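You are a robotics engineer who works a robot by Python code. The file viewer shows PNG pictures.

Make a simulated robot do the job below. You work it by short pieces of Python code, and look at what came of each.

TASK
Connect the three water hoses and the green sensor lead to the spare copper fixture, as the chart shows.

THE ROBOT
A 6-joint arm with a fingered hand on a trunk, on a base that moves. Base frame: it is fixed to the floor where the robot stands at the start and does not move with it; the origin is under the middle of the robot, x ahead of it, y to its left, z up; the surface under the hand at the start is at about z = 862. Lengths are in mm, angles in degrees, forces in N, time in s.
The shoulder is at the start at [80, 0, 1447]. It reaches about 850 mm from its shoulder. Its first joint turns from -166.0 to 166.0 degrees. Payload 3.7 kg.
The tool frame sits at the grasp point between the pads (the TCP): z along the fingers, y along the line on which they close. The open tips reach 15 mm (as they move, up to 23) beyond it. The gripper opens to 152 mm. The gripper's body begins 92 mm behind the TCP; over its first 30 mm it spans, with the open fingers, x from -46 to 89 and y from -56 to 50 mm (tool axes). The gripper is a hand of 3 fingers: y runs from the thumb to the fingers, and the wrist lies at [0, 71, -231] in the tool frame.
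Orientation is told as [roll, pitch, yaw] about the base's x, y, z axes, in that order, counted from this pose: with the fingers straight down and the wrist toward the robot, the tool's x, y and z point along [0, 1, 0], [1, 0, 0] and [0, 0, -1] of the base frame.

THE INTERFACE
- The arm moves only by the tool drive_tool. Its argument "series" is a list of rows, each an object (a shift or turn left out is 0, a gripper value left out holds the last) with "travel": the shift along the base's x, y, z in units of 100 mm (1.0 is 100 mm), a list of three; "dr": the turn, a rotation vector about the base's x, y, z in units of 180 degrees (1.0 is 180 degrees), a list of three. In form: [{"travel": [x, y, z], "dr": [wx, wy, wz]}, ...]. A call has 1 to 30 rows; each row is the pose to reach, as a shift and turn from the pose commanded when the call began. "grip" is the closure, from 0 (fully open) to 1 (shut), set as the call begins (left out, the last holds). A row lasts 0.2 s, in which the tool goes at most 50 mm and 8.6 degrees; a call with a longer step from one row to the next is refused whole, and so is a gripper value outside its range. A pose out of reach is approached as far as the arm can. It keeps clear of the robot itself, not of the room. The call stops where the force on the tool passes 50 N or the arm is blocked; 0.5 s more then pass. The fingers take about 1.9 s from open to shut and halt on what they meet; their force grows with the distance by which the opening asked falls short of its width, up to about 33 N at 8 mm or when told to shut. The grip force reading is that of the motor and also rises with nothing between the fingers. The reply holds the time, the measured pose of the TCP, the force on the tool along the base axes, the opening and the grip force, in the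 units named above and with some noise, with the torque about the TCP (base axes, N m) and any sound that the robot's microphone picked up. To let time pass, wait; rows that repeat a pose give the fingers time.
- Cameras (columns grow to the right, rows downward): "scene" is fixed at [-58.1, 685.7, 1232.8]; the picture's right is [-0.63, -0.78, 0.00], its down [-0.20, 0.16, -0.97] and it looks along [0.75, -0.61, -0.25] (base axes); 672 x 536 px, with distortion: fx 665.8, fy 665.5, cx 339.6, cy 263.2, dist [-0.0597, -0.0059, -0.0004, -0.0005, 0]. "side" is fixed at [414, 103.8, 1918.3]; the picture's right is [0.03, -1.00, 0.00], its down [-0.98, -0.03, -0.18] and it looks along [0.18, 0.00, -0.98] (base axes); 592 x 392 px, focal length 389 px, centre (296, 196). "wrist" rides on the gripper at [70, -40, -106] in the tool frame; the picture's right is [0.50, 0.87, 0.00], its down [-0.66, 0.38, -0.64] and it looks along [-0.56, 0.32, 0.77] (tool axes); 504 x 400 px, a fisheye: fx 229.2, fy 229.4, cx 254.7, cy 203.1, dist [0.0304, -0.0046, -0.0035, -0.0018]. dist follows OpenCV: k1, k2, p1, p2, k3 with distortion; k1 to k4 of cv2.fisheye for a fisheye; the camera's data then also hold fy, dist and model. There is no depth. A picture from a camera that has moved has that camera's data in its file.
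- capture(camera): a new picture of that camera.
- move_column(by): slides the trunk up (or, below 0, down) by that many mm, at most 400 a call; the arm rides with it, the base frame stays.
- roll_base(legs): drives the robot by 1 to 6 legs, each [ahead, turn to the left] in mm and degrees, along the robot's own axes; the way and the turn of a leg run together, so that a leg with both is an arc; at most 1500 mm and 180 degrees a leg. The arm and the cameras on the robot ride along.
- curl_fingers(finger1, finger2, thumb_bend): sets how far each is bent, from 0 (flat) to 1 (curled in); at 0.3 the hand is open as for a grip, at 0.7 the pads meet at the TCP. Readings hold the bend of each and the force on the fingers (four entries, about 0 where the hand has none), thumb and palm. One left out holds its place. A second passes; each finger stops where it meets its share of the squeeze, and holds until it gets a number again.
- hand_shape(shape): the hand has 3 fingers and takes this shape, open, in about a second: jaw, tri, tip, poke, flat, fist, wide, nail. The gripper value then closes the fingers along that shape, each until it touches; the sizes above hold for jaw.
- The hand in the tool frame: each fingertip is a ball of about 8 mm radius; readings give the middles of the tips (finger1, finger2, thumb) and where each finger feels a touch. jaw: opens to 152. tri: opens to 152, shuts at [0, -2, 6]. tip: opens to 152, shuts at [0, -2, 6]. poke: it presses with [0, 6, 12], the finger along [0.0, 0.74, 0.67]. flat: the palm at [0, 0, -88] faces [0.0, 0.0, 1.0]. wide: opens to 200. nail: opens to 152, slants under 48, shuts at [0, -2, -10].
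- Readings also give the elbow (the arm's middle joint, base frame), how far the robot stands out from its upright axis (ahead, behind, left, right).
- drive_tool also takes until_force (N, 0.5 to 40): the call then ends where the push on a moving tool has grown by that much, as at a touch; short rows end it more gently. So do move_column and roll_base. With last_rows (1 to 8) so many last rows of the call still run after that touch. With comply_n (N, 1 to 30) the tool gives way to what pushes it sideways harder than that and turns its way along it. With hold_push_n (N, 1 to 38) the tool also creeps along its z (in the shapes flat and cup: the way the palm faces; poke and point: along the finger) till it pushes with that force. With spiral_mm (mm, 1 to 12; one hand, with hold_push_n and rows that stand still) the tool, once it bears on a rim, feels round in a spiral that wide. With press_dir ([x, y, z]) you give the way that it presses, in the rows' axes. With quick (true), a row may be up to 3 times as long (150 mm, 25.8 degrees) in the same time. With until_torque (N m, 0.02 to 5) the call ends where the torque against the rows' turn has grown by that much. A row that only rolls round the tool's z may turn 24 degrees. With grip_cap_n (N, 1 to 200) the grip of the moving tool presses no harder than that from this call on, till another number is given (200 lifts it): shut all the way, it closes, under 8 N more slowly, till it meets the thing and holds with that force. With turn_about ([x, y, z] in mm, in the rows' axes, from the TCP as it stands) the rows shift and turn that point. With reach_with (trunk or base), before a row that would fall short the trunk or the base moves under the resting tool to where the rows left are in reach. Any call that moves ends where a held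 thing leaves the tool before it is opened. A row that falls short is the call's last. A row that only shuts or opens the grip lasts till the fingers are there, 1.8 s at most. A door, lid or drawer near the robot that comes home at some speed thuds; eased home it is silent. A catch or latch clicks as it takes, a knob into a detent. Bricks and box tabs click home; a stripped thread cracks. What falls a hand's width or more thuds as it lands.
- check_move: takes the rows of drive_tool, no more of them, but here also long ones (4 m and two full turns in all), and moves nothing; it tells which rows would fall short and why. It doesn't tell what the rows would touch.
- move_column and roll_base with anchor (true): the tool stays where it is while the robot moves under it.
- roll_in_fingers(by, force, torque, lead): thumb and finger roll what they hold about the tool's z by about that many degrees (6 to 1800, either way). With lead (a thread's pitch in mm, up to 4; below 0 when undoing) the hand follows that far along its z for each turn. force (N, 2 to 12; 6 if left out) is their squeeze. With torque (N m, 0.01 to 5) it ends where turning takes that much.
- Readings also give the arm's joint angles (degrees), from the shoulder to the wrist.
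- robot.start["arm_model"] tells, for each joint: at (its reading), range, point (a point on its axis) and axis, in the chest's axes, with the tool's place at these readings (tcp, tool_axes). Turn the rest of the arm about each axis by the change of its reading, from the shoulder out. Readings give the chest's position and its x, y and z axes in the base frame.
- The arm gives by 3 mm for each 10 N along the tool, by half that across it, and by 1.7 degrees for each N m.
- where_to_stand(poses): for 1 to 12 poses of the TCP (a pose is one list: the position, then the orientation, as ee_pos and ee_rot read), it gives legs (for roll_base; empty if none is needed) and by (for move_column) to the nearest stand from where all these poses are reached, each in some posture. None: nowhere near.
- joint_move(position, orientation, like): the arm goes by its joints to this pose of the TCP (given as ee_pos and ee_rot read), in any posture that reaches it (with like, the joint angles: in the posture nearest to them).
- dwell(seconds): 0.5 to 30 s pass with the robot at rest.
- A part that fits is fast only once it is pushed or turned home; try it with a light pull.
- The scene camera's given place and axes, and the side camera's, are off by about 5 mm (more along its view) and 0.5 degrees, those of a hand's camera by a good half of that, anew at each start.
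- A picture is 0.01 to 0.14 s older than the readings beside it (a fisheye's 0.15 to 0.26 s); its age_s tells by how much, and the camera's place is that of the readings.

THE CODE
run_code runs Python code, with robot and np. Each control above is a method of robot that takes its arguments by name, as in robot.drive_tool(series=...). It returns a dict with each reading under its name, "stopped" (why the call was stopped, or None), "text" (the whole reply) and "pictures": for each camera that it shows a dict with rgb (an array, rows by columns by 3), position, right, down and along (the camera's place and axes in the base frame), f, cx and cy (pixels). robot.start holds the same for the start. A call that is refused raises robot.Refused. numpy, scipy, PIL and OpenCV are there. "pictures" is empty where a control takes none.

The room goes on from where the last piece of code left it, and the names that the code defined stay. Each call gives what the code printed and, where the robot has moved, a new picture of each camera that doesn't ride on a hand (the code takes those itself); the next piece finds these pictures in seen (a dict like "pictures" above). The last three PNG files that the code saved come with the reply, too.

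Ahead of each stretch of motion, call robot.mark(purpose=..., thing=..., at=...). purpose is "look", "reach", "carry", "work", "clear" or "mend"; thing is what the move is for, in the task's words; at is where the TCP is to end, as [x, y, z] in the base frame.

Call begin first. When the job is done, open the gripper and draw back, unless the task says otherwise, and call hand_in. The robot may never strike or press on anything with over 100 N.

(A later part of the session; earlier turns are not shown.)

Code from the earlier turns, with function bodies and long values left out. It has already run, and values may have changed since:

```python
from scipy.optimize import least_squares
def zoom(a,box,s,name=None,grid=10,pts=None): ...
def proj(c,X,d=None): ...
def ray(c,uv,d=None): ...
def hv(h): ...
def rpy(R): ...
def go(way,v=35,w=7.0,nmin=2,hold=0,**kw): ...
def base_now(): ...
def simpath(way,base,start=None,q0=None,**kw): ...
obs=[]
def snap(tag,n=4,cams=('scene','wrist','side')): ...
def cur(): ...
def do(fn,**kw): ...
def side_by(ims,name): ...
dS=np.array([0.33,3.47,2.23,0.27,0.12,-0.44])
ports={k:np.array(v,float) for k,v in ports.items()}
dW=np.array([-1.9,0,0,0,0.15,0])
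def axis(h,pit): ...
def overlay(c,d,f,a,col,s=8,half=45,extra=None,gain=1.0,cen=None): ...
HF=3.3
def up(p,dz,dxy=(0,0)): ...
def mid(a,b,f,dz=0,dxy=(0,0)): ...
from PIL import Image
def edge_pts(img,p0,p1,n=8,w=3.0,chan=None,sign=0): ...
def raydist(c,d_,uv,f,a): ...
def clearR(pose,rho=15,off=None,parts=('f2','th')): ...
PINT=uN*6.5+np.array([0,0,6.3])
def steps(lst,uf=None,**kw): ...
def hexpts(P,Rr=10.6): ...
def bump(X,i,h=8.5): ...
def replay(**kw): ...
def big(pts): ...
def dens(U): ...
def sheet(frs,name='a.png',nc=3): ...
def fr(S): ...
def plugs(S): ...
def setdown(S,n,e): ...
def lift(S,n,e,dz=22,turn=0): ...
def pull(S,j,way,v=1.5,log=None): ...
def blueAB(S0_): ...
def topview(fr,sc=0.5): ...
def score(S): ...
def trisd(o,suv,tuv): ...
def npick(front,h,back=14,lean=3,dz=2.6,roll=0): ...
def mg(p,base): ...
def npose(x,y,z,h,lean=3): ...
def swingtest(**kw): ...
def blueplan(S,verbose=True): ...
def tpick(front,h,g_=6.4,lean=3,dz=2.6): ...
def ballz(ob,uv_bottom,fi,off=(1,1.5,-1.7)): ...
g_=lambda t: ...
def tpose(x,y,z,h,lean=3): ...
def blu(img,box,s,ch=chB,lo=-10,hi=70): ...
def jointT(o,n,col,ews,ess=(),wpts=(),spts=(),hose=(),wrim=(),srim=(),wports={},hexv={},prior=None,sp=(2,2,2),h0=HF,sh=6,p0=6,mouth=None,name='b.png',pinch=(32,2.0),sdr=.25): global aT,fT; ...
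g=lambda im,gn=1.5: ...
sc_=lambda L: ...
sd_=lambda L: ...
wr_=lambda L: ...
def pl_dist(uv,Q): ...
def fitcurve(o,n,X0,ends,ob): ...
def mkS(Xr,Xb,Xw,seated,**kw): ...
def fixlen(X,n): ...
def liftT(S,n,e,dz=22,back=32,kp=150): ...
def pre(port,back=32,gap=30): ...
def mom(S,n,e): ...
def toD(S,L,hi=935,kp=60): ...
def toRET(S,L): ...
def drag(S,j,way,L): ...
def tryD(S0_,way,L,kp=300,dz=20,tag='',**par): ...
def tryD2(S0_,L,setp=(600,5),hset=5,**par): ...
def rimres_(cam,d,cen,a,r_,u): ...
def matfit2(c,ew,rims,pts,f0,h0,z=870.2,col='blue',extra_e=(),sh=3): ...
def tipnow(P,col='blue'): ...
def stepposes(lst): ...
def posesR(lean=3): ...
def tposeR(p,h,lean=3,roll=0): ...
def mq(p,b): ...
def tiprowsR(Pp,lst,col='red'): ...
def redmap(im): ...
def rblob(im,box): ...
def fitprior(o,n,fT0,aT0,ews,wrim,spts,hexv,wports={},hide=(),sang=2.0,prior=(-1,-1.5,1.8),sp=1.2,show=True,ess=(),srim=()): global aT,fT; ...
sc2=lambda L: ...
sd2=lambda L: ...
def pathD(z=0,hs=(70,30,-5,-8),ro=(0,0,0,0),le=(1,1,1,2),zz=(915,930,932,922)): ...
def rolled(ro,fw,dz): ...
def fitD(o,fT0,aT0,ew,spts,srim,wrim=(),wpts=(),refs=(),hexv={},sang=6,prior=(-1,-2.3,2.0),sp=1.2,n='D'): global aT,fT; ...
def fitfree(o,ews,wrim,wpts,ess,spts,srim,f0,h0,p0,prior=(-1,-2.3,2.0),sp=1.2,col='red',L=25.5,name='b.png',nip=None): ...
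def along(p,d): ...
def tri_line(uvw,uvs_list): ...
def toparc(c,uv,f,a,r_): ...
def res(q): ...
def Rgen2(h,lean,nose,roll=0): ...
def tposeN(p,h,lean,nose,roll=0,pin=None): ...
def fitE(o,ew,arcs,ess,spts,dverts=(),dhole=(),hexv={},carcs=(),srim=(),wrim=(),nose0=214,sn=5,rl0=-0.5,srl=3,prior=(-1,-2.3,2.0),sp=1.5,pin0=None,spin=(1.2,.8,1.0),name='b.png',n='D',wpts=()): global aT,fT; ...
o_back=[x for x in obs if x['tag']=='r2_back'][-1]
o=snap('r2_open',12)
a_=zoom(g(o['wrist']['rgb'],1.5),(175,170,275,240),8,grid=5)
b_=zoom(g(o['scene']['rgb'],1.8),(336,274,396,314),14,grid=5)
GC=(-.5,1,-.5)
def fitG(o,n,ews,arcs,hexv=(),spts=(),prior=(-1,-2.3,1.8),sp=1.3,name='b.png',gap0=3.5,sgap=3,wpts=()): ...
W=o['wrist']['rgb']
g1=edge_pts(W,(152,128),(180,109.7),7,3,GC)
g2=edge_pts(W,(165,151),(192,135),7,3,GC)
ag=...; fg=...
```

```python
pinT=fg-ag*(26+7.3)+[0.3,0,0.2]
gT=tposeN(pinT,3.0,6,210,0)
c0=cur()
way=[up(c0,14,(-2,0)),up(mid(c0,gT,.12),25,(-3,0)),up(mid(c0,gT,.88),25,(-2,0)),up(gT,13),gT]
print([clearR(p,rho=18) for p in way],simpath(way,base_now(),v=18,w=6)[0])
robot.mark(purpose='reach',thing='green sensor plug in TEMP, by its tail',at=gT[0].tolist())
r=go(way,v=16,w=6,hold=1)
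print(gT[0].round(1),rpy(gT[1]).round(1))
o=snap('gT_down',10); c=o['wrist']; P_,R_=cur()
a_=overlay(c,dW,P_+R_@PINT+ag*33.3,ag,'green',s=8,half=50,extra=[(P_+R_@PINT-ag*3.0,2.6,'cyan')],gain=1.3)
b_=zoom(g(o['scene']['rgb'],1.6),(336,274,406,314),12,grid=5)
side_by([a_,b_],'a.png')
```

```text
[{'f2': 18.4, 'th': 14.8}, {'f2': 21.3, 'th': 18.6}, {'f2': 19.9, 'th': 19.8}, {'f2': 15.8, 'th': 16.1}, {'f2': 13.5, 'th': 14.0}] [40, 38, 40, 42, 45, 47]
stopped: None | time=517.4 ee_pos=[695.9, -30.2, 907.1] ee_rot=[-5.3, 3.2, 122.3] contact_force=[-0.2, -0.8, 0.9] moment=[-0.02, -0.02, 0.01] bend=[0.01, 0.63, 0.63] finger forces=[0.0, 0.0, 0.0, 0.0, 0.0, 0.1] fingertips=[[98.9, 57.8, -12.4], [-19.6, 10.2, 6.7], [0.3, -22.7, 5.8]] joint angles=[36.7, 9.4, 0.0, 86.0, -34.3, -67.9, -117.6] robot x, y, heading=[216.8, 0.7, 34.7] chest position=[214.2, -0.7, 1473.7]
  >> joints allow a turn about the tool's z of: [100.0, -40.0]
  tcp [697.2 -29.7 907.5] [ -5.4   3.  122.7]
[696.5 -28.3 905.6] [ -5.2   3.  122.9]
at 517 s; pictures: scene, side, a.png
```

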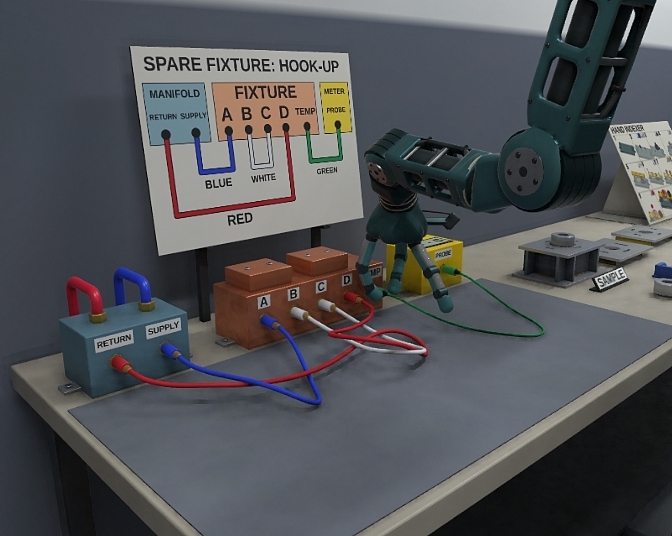

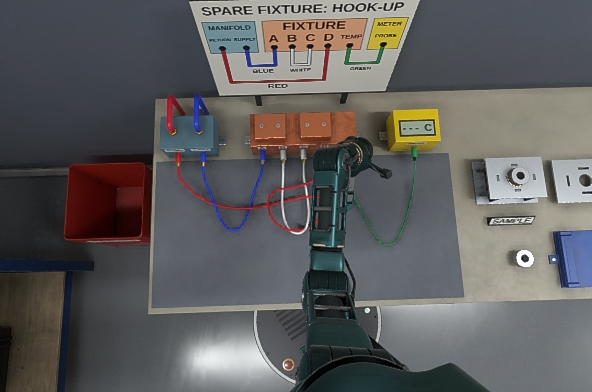

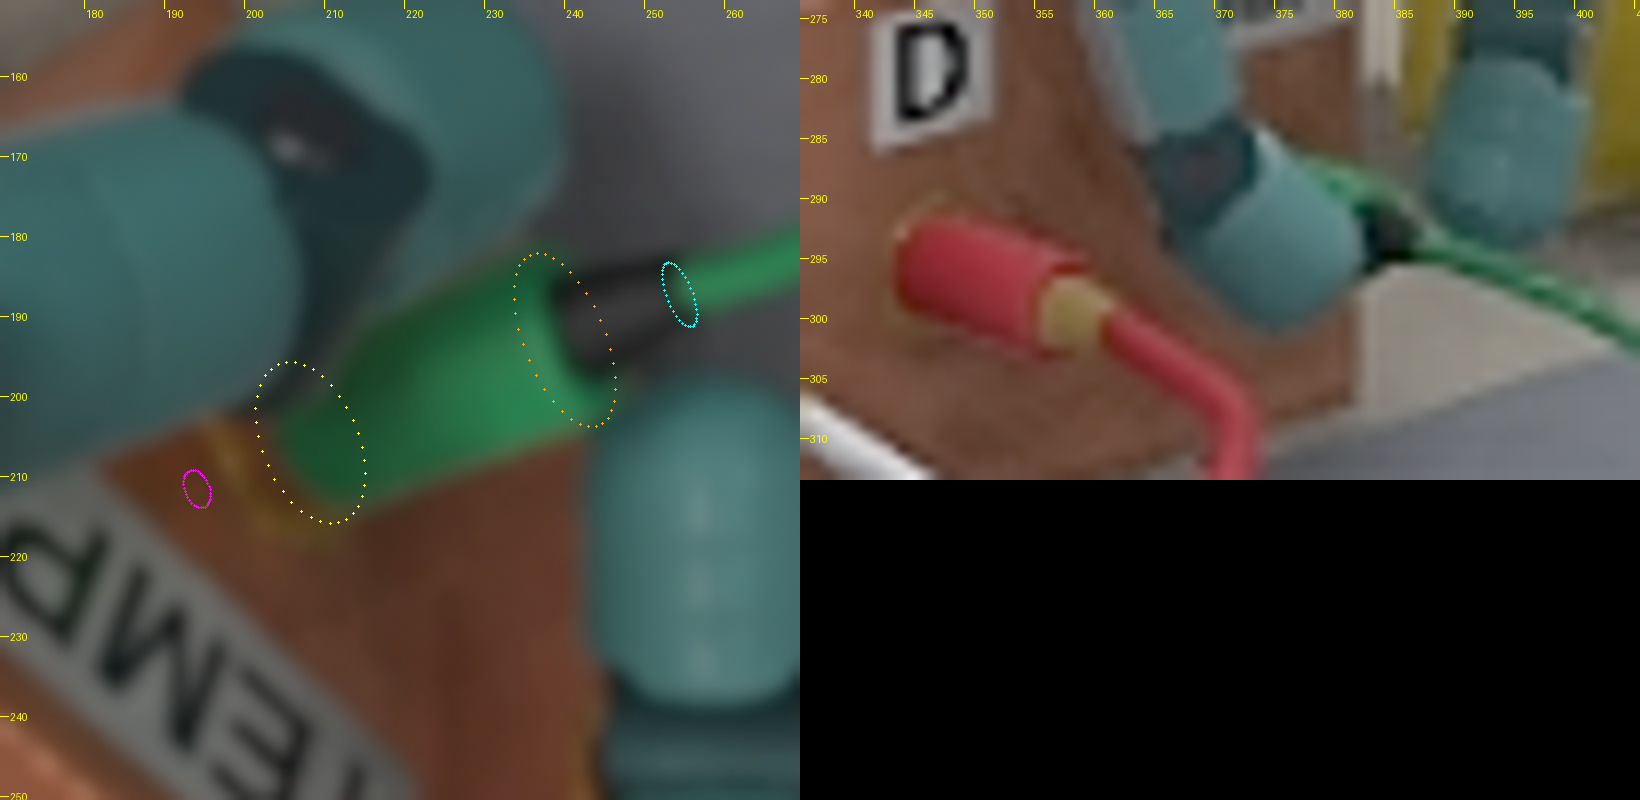

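```python
r=steps([(-0.3,1.0,-1.4),(-0.5,1.6,-2.4),(-0.5,1.6,-2.4)])
o=snap('gT_down2',10); c=o['wrist']; P_,R_=cur()
a_=overlay(c,dW,P_+R_@PINT+ag*33.3,ag,'green',s=8,half=50,extra=[(P_+R_@PINT-ag*3.0,2.6,'cyan')],gain=1.3)
b_=zoom(g(o['scene']['rgb'],1.6),(360,274,406,310),18,grid=2)
side_by([a_,b_],'a.png')
```

```text
stopped: None | time=518.1 ee_pos=[697.2, -27.4, 903.4] ee_rot=[-5.2, 3.2, 122.3] contact_force=[-0.4, 0.3, -0.4] moment=[0.0, 0.01, 0.01] bend=[0.01, 0.63, 0.63] finger forces=[0.1, 0.0, 0.0, 0.0, 0.0, 0.0] fingertips=[[98.9, 57.8, -12.4], [-19.6, 10.2, 6.7], [0.3, -22.7, 5.8]] joint angles=[36.4, 9.4, 0.0, 85.2, -34.6, -67.4, -116.8] robot x, y, heading=[216.8, 0.7, 34.7] chest position=[214.1, -0.8, 1473.7]
  >> joints allow a turn about the tool's z of: [100.0, -40.0]
  tcp [696.6 -26.7 902.4] [ -5.4   3.  122.6]
at 518 s; pictures: scene, side, a.png
```

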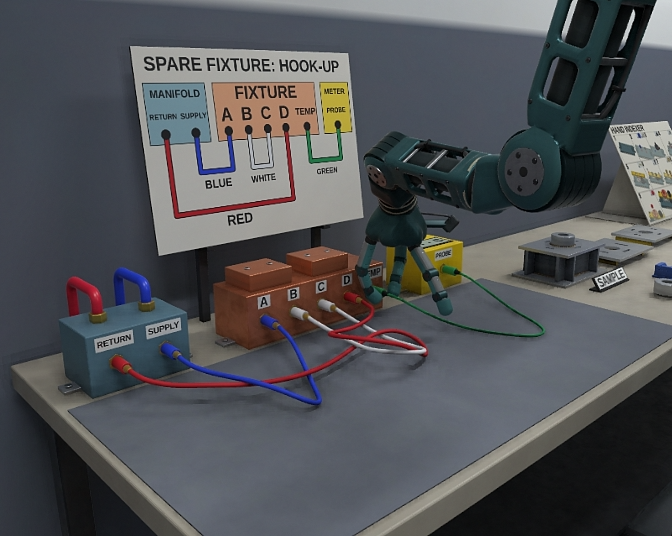

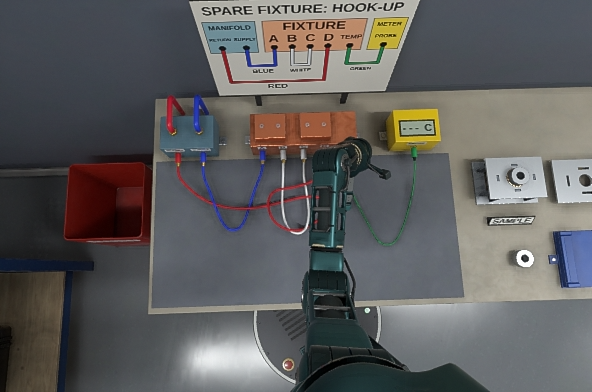

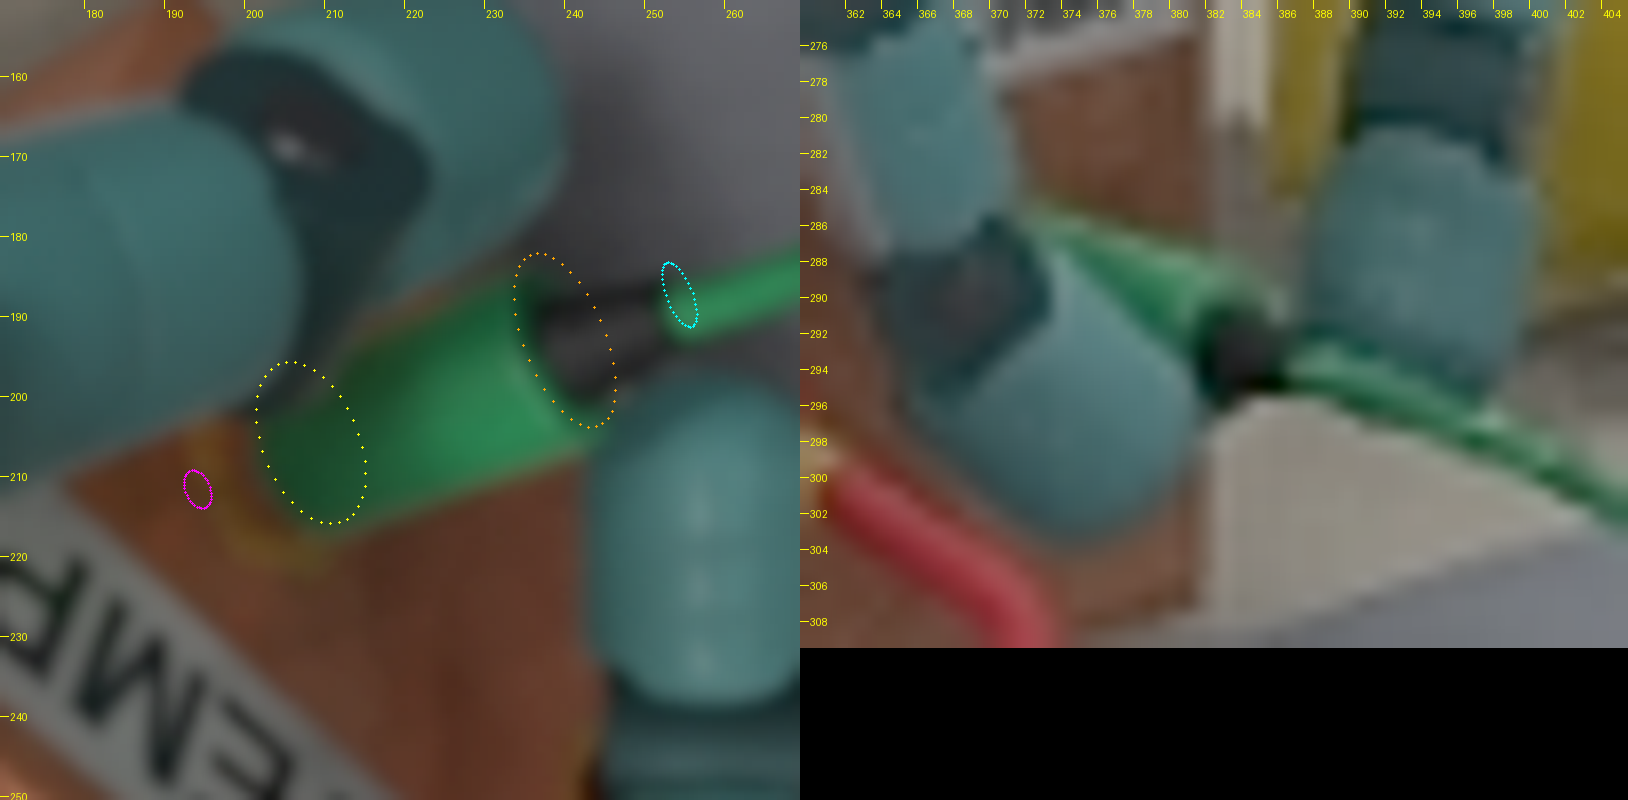

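```python
r=do('curl_fingers',finger2=0.70,thumb_bend=0.70)
o1=snap('gT_closed',4)
robot.mark(purpose='work',thing='push the green sensor plug home in TEMP',at=(cur()[0]+hv(HF)*5).tolist())
ff=r['finger forces']
if min(ff[1],ff[4])>1:
    r=steps([(2.5,0,.4),(5,0,.8),(7.5,0,1.2),(10,0,1.5),(12,0,1.7)])
    print([l for l in r['text'].split('\n') if 'heard' in l]); print(clearR(cur(),rho=8))
o=snap('gT_push1',10)
a_=zoom(g(o1['wrist']['rgb'],1.6),(185,170,275,230),6,grid=5)
a2=zoom(g(o['wrist']['rgb'],1.6),(185,170,275,230),6,grid=5)
b_=zoom(g(o['scene']['rgb'],1.6),(360,274,406,310),12,grid=2)
side_by([a_,a2,b_],'a.png')
```

```text
stopped: None | time=519.4 ee_pos=[697.3, -26.6, 902.2] ee_rot=[-5.3, 3.3, 122.4] contact_force=[1.1, -0.8, -0.5] mean force=[0.43, -0.06, 0.11] moment=[-0.01, 0.03, -0.02] bend=[0.01, 0.69, 0.69] finger forces=[0.0, 8.6, 0.1, 0.0, 9.5, 0.0] fingertips=[[98.9, 57.8, -12.4], [-7.4, 4.7, 6.7], [-0.5, -9.4, 5.6]] joint angles=[36.4, 9.5, 0.0, 85.2, -34.6, -67.3, -116.8] robot x, y, heading=[216.8, 0.7, 34.7] chest position=[214.8, -0.6, 1474.0]
  >> touch: [-, [-7.5, -0.3, 4.0], [-3.9, -4.8, 4.2]]
  tcp [697.3 -28.  903.1] [ -5.3   3.  122.6]
stopped: None | time=520.8 ee_pos=[700.9, -27.0, 900.9] ee_rot=[-4.7, 2.9, 122.3] contact_force=[-13.0, 1.0, -1.5] moment=[0.01, 0.05, 0.01] bend=[0.01, 0.7, 0.7] finger forces=[0.0, 11.0, 0.0, 0.1, 8.5, 0.0] fingertips=[[98.9, 57.8, -12.4], [-7.0, 4.7, 5.7], [0.7, -8.4, 6.5]] joint angles=[36.4, 11.0, 0.0, 82.7, -34.7, -67.4, -116.7] robot x, y, heading=[216.7, 0.6, 34.7] chest position=[211.1, 0.3, 1472.7]
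  >> touch: [-, [-8.8, 0.2, 3.3], [-3.7, -9.4, 2.0]]
  >> joints allow a turn about the tool's z of: [300.0, -40.0]
  tcp [700.6 -28.2 902.4] [ -4.6   2.6 122.7]
[]
{'f2': 10.9, 'th': 11.6}
at 521 s; pictures: scene, side, a.png
```

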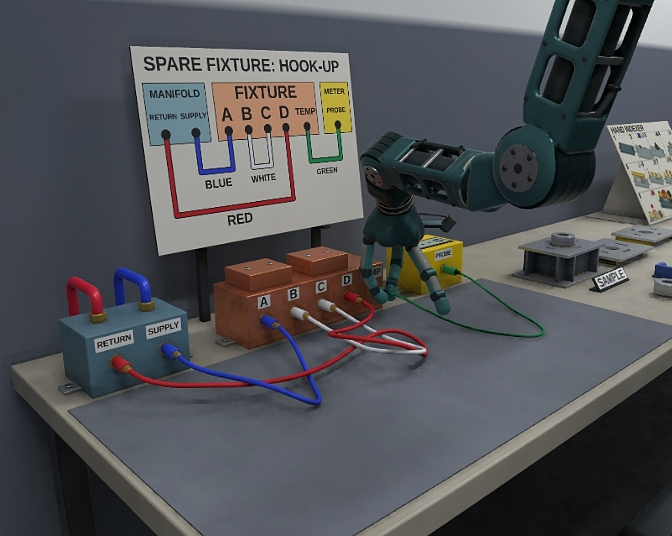

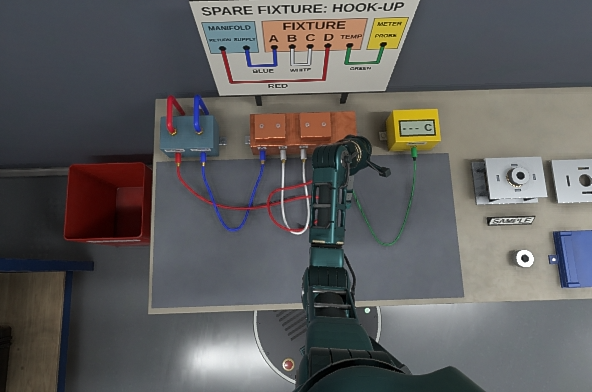

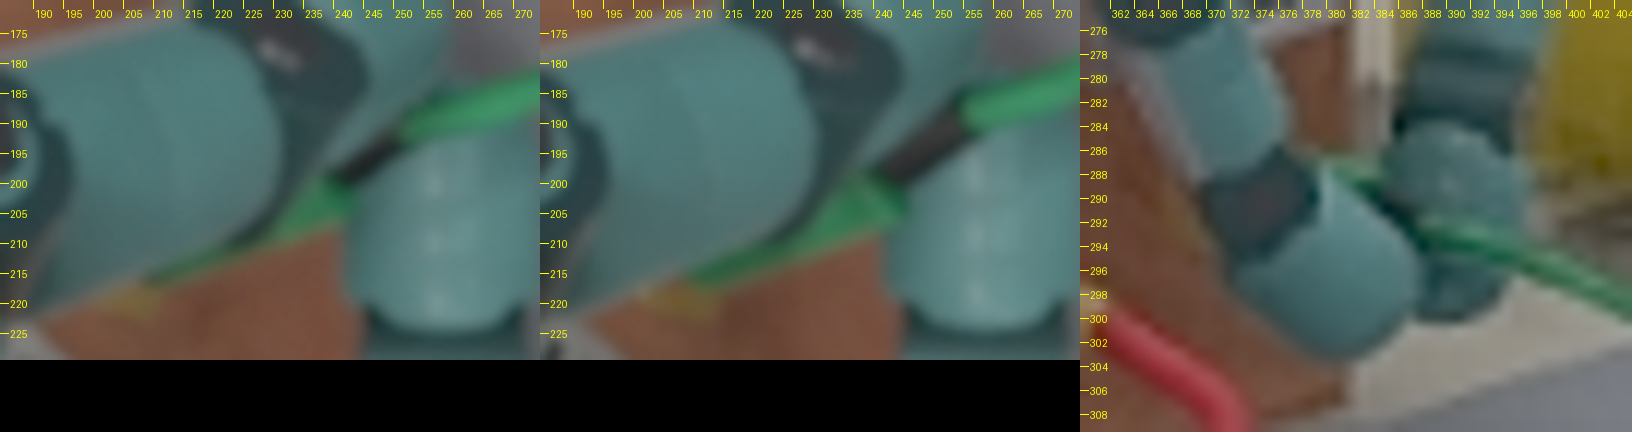

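```python
r=steps([(1.5,0,1.2),(3,0,2.2),(4.5,0,2.8),(6,0,3.2)])
print([l for l in r['text'].split('\n') if 'heard' in l]); print(clearR(cur(),rho=8))
o1=o; o=snap('gT_push2',10)
a_=zoom(g(o1['wrist']['rgb'],1.6),(185,170,275,230),6,grid=5)
a2=zoom(g(o['wrist']['rgb'],1.6),(185,170,275,230),6,grid=5)
b_=zoom(g(o['scene']['rgb'],1.6),(360,274,406,310),12,grid=2)
side_by([a_,a2,b_],'a.png')
```

```text
stopped: None | time=521.9 ee_pos=[702.5, -27.3, 902.1] ee_rot=[-4.1, 2.4, 122.4] contact_force=[-18.6, -1.0, -3.9] moment=[0.01, 0.08, 0.06] bend=[0.01, 0.69, 0.7] finger forces=[0.1, 13.5, 0.1, 0.0, 10.7, 0.0] fingertips=[[98.9, 57.8, -12.4], [-7.8, 4.9, 6.9], [0.1, -8.1, 5.9]] joint angles=[36.3, 11.7, 0.0, 82.0, -34.7, -67.9, -117.1] robot x, y, heading=[216.8, 0.7, 34.7] chest position=[210.6, -0.6, 1473.6]
  >> touch: [-, [-11.9, 0.4, 4.7], [-4.2, -8.0, 2.3]]
  >> joints allow a turn about the tool's z of: [300.0, -40.0]
  tcp [702.2 -28.5 902.3] [ -4.2   2.5 122.8]
[]
{'f2': 9.1, 'th': 9.6}
at 522 s; pictures: scene, side, a.png
```

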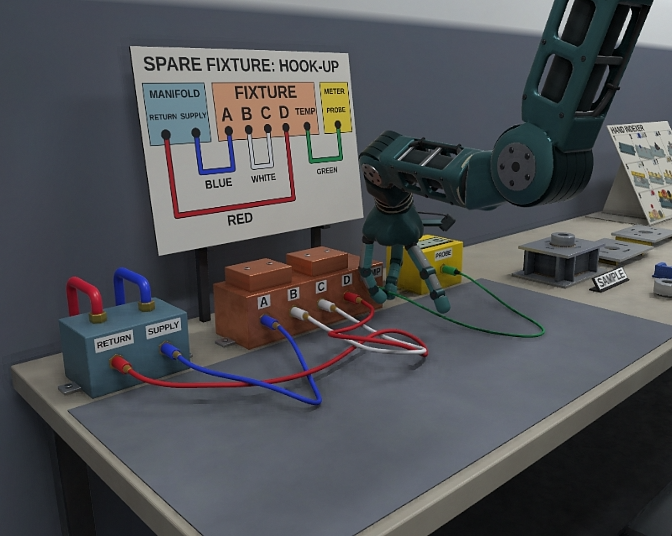

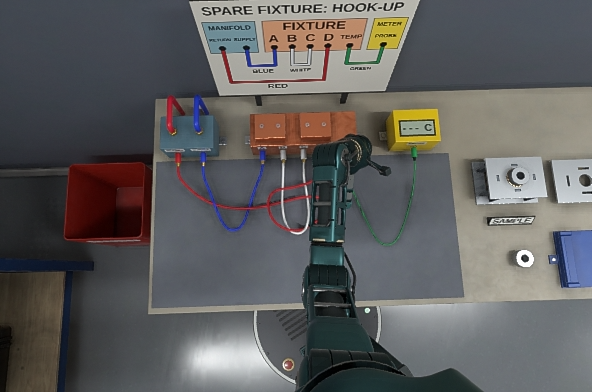

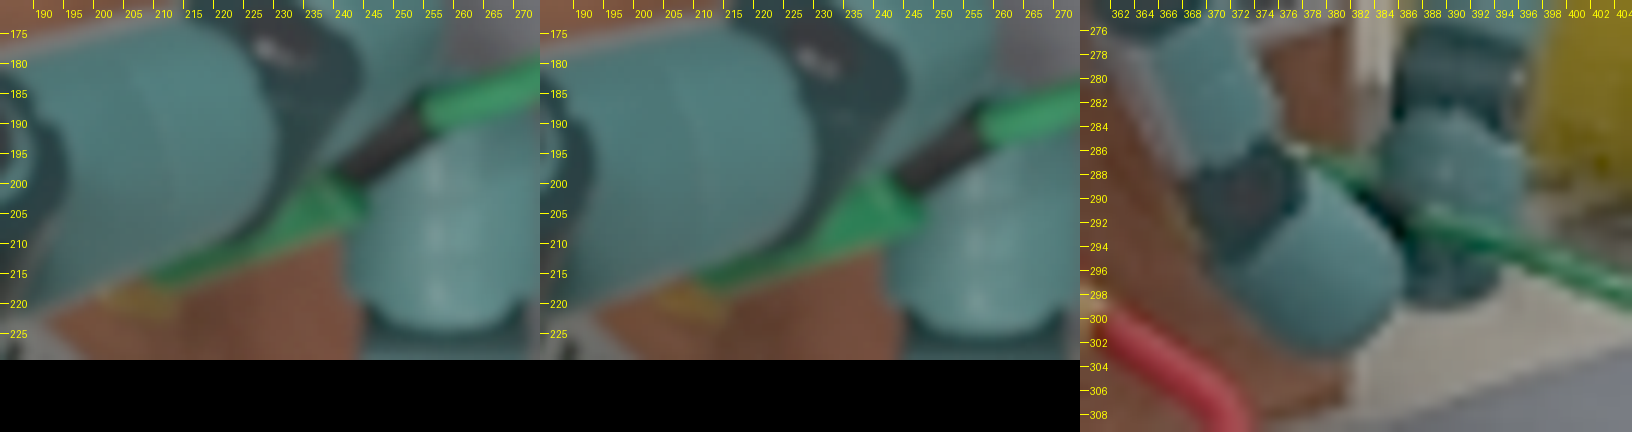

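```python
r=steps([(0,0,-1.2),(0.3,0,-2.4),(0.5,0,-2.8),(0.5,0,-2.8),(0.5,0,-2.8)])
print([l for l in r['text'].split('\n') if 'heard' in l]); print(clearR(cur(),rho=8))
o1=o; o=snap('gT_push3',10)
oc=[x for x in obs if x['tag']=='gT_closed'][-1]
side_by([zoom(g(x['wrist']['rgb'],1.7),(192,203,228,230),15,grid=2) for x in (oc,o1,o)],'a.png')
side_by([zoom(g(x['scene']['rgb'],1.6),(366,280,400,306),15,grid=2) for x in (oc,o1,o)],'b.png')
```

```text
stopped: None | time=523.1 ee_pos=[703.2, -26.6, 901.7] ee_rot=[-4.4, 2.7, 122.3] contact_force=[-15.2, -2.1, -2.3] mean force=[-15.06, -2.12, -1.75] moment=[0.01, 0.02, -0.04] bend=[0.01, 0.7, 0.7] finger forces=[0.0, 8.9, 0.1, 0.1, 13.7, 0.0] fingertips=[[98.9, 57.8, -12.4], [-6.9, 3.6, 5.8], [0.3, -9.1, 6.3]] joint angles=[36.2, 11.9, 0.0, 81.5, -35.0, -67.6, -116.4] robot x, y, heading=[216.8, 0.7, 34.7] chest position=[210.8, -0.9, 1473.6]
  >> touch: [-, [-9.8, 1.6, 2.5], [-5.8, -9.6, 2.9]]
  >> joints allow a turn about the tool's z of: [300.0, -40.0]
  tcp [704.6 -28.9 902. ] [ -4.4   2.6 122.4]
[]
{'f2': 6.7, 'th': 7.7}
at 523 s; pictures: scene, side, a.png, b.png
```

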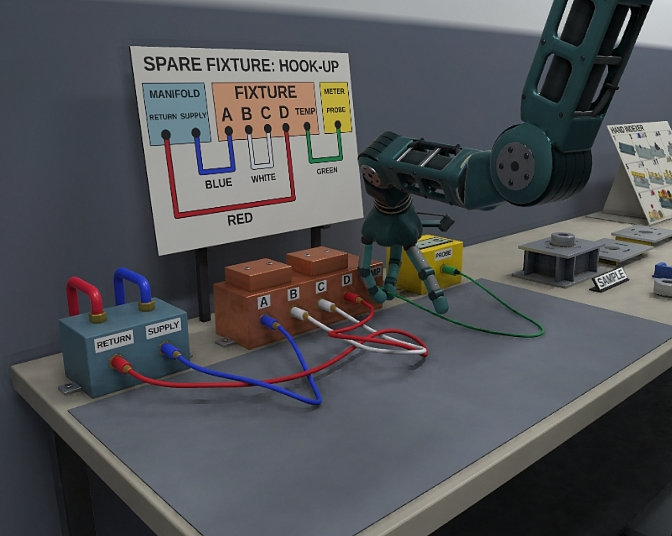

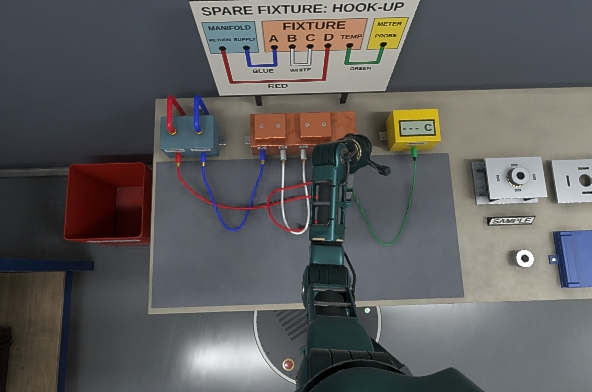

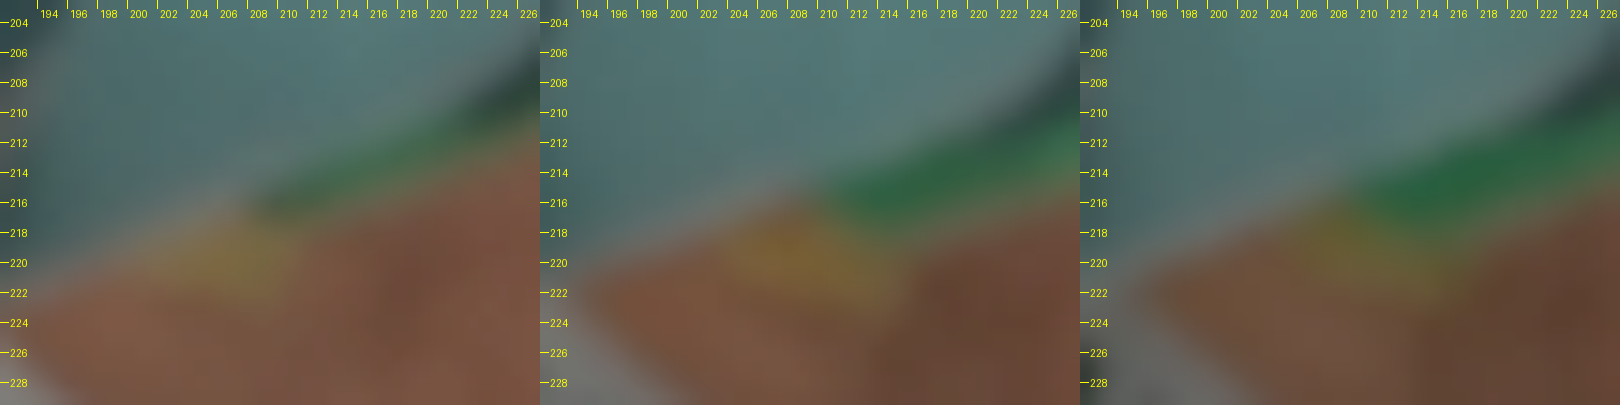

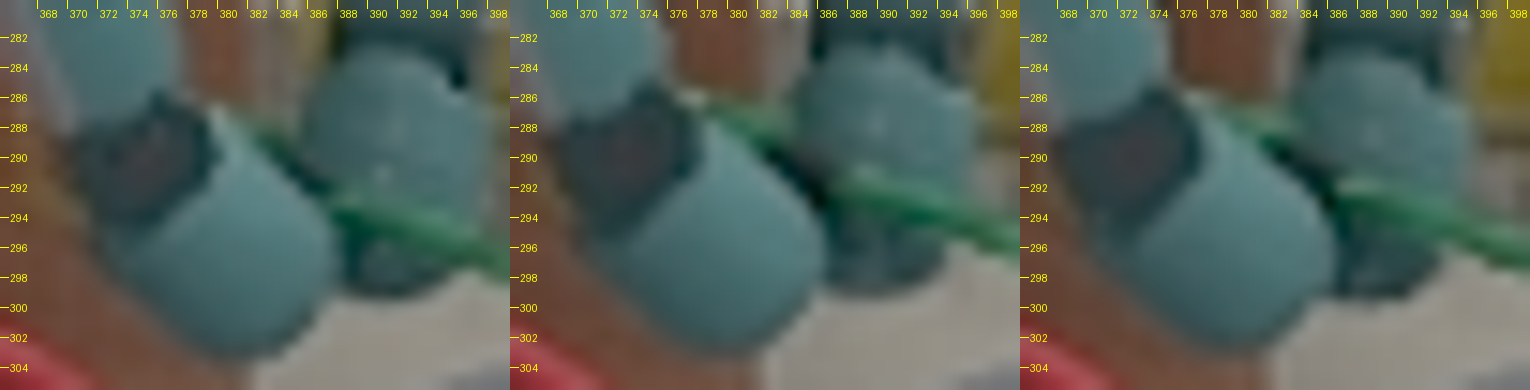

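```python
r=steps([(1.3,-.4,-.4),(2.6,-.7,-.7),(4,-.9,-.9),(4,-.9,-.9),(4,-.9,-.9)])
print([l for l in r['text'].split('\n') if 'heard' in l]); print(clearR(cur(),rho=8))
o2=o; o=snap('gT_push4',10)
side_by([zoom(g(x['wrist']['rgb'],1.7),(192,203,228,230),15,grid=2) for x in (o1,o2,o)],'a.png')
side_by([zoom(g(x['scene']['rgb'],1.6),(366,280,400,306),15,grid=2) for x in (o1,o2,o)],'b.png')
```

```text
stopped: None | time=524.6 ee_pos=[706.8, -28.2, 900.7] ee_rot=[-4.4, 2.6, 122.3] contact_force=[-19.1, -1.5, -1.8] mean force=[-18.64, -1.64, -1.78] moment=[-0.01, 0.09, -0.03] bend=[0.01, 0.69, 0.7] finger forces=[0.1, 9.1, 0.0, 0.1, 12.8, 0.0] fingertips=[[98.9, 57.8, -12.4], [-7.5, 5.0, 7.6], [-0.1, -8.3, 5.7]] joint angles=[36.3, 12.6, 0.0, 80.3, -35.0, -67.3, -116.3] robot x, y, heading=[216.8, 0.7, 34.7] chest position=[209.7, -2.0, 1472.9]
  >> touch: [-, [-11.2, 1.9, 3.3], [-4.8, -9.4, 2.0]]
  >> joints allow a turn about the tool's z of: [300.0, -40.0]
  >> heard: snap
  tcp [706.  -28.1 900.3] [ -4.3   2.4 122.6]
['heard: snap']
{'f2': 5.1, 'th': 6.0}
at 525 s; pictures: scene, side, a.png, b.png
```

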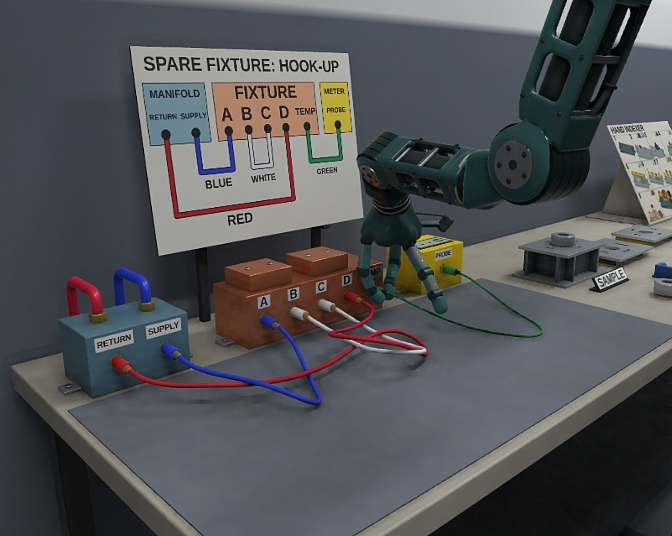

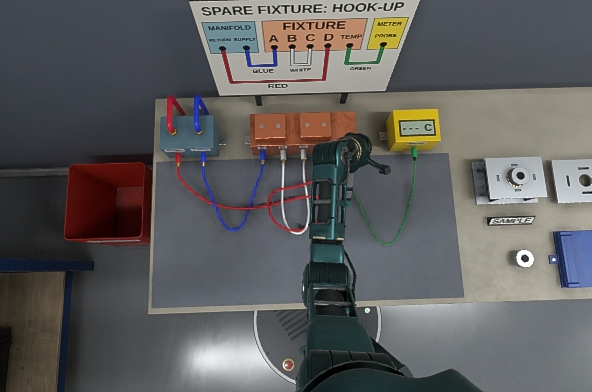

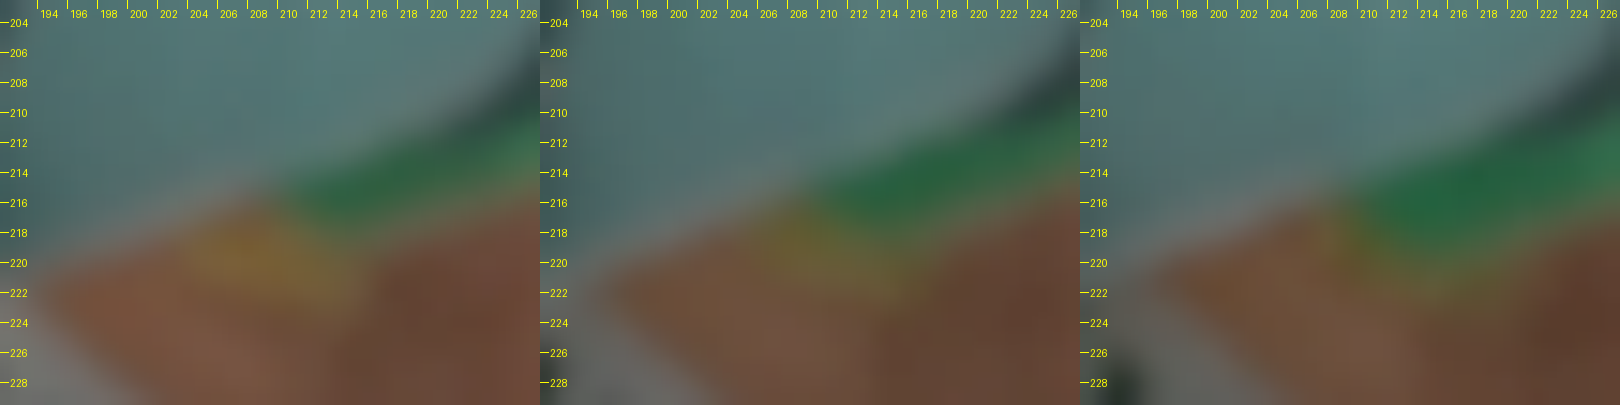

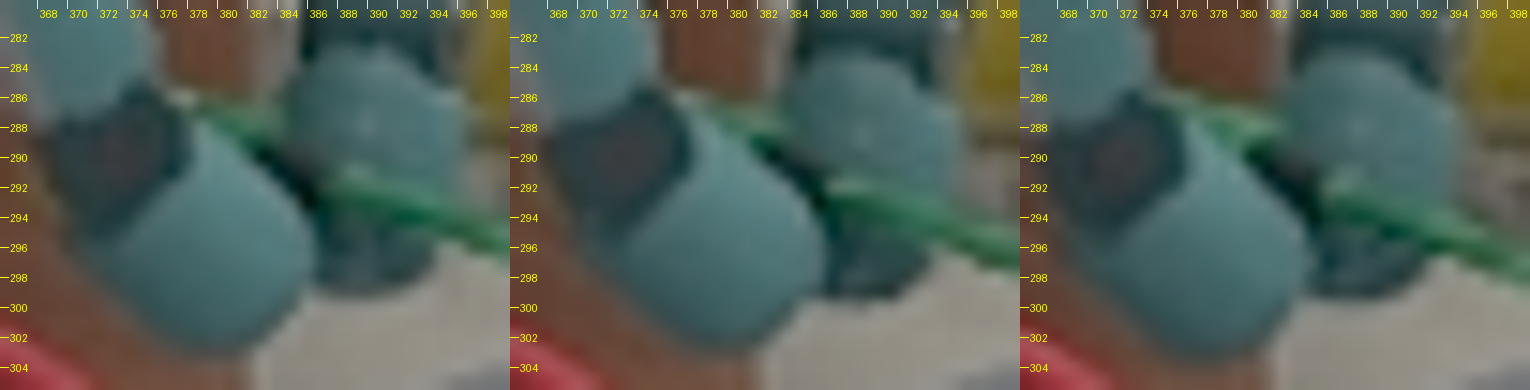

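```python
robot.mark(purpose='work',thing='light pull on the green sensor plug in TEMP',at=(cur()[0]-hv(HF)*7).tolist())
r=steps([(-5,0,0),(-10,0,0),(-15,0,0),(-19,0,0),(-21.5,0,0),(-21.5,0,0),(-21.5,0,0)])
o=snap('gT_pull',10)
a_=zoom(g(o['wrist']['rgb'],1.6),(185,170,275,230),8,grid=5)
b_=zoom(g(o['scene']['rgb'],1.6),(360,274,406,310),14,grid=2)
side_by([a_,b_],'a.png')
Image.fromarray(g(o['wrist']['rgb'],1.3)).resize((1008,800),Image.BICUBIC).save('b.png')
```

```text
stopped: None | time=526.1 ee_pos=[699.3, -28.2, 905.2] ee_rot=[-5.5, 3.2, 122.4] contact_force=[3.5, 1.3, -2.1] mean force=[3.69, 1.16, -2.0] moment=[-0.02, -0.02, 0.02] bend=[0.01, 0.69, 0.7] finger forces=[0.1, 3.5, 0.0, 0.1, 2.4, 0.0] fingertips=[[98.9, 57.8, -12.4], [-7.5, 5.0, 7.6], [-0.2, -9.9, 6.6]] joint angles=[36.5, 9.5, 0.0, 85.5, -34.5, -67.4, -117.1] robot x, y, heading=[216.9, 0.8, 34.7] chest position=[215.8, 0.1, 1473.1]
  >> touch: [-, [-7.1, -1.4, 4.0], [-3.8, -5.8, 3.2]]
  >> joints allow a turn about the tool's z of: [100.0, -40.0]
  tcp [698.7 -27.8 904.1] [ -5.5   3.1 122.8]
at 526 s; pictures: scene, side, a.png, b.png
```

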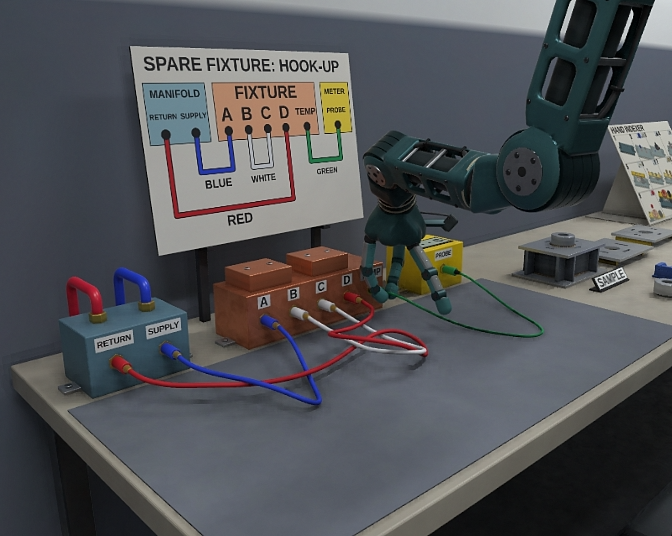

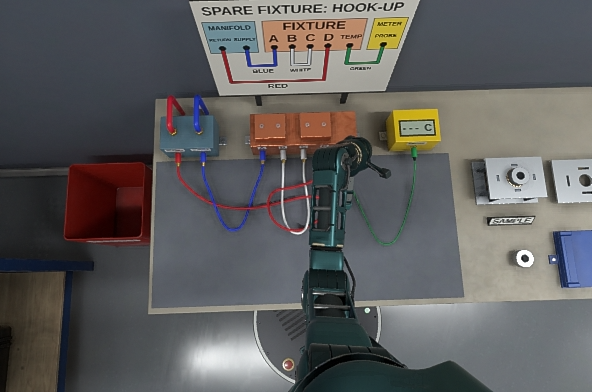

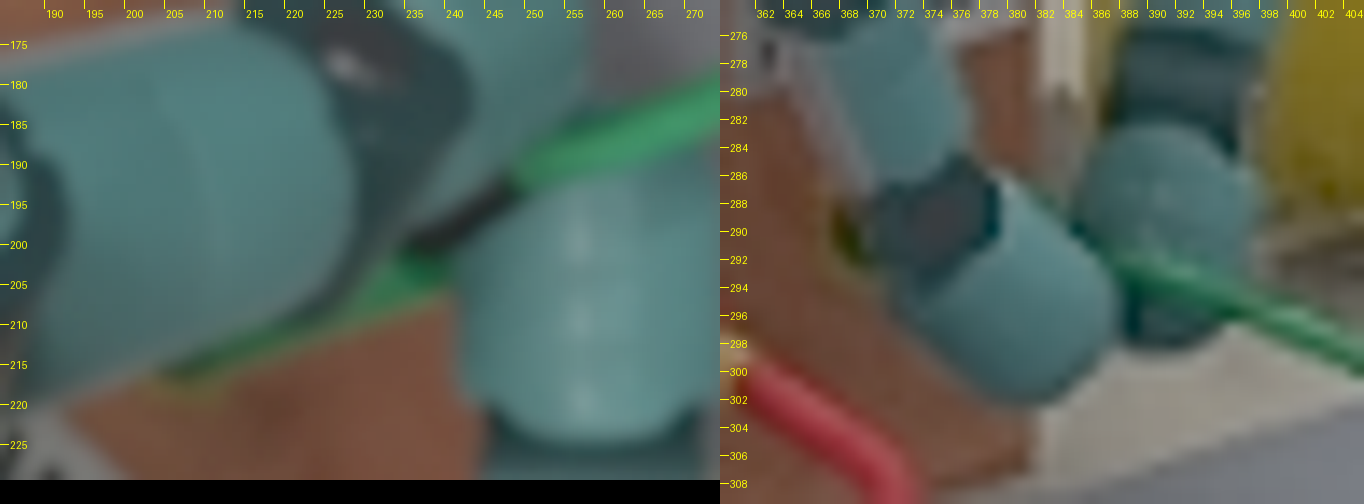

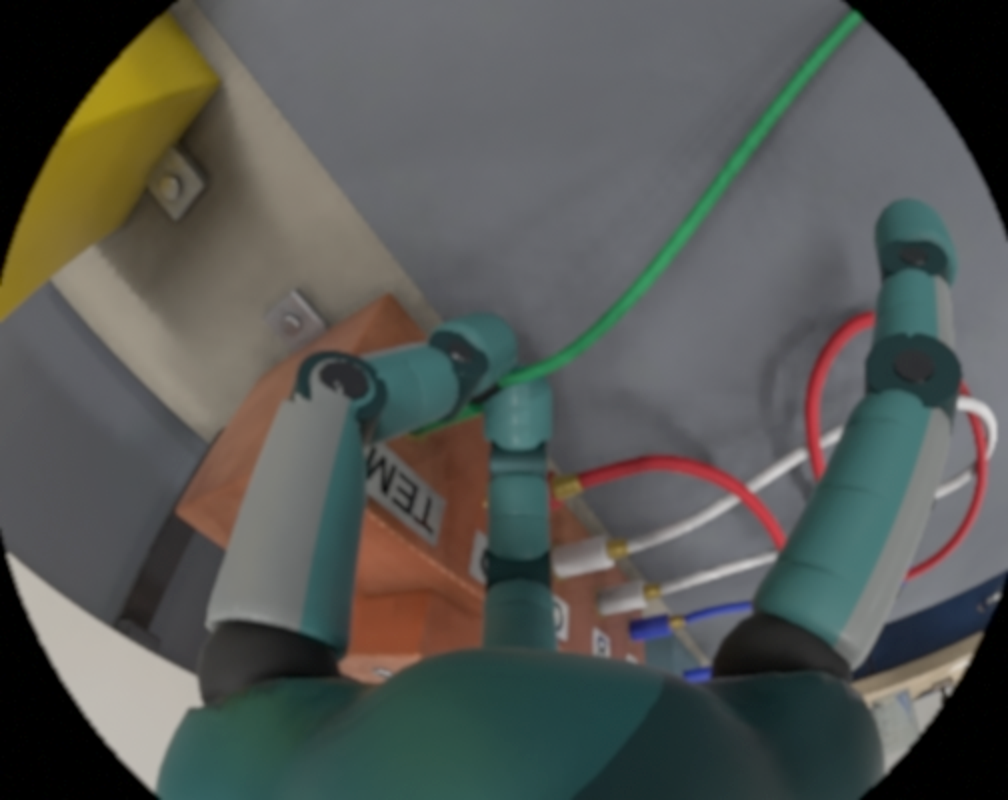

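```python
robot.mark(purpose='clear',thing='green sensor plug in TEMP',at=(cur()[0]+[-3,0,24]).tolist())
r=do('curl_fingers',finger2=0.632,thumb_bend=0.632)
o=snap('gT_open',10)
a_=zoom(g(o['wrist']['rgb'],1.6),(185,170,275,230),8,grid=5)
b_=zoom(g(o['scene']['rgb'],1.5),(380,225,480,300),8,grid=10)
side_by([a_,b_],'a.png')
fP=ports['PROBE']+np.array([-2,-2,1.5])-hv(HF)*3.5; aP=axis(HF,0)
print(proj(o['scene'],ports['PROBE']-hv(HF)*29.5,dS))
for uv in [(461,241),(420,250)]:
    p,v=ray(o['scene'],uv,dS); t=((ports['PROBE']+hv(HF)*2-p)@hv(HF))/(v@hv(HF)); print('meter top edge',(p+v*t).round(0))
gP=tposeN(fP-aP*(26+7.3),3.3,6,210,0); print(gP[0],mq(gP,base_now()),mq(up(gP,24),base_now()),mq((gP[0]+hv(HF)*25,gP[1]),base_now()))
```

```text
stopped: None | time=527.1 ee_pos=[695.2, -28.3, 906.3] ee_rot=[-5.3, 3.1, 122.3] contact_force=[-0.2, 0.9, -0.8] mean force=[1.07, 0.35, -0.43] moment=[0.02, 0.02, -0.02] bend=[0.01, 0.62, 0.63] finger forces=[0.0, 0.0, 0.0, 0.0, 0.0, 0.0] fingertips=[[98.9, 57.8, -12.4], [-18.6, 11.0, 7.0], [-0.4, -22.2, 6.2]] joint angles=[36.6, 9.3, 0.0, 85.8, -34.4, -67.6, -117.3] robot x, y, heading=[216.8, 0.7, 34.7] chest position=[214.0, 0.2, 1472.2]
  tcp [695.5 -28.7 905. ] [ -5.3   3.1 122.7]
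[[455.11 270.97]]
meter top edge [ 758. -270.  941.]
meter top edge [ 751. -151.  944.]
[ 706.65 -218.53  905.89] e68 w64 r28 e74 w59 r25 e61 w66 r31
at 527 s; pictures: scene, side, a.png
```

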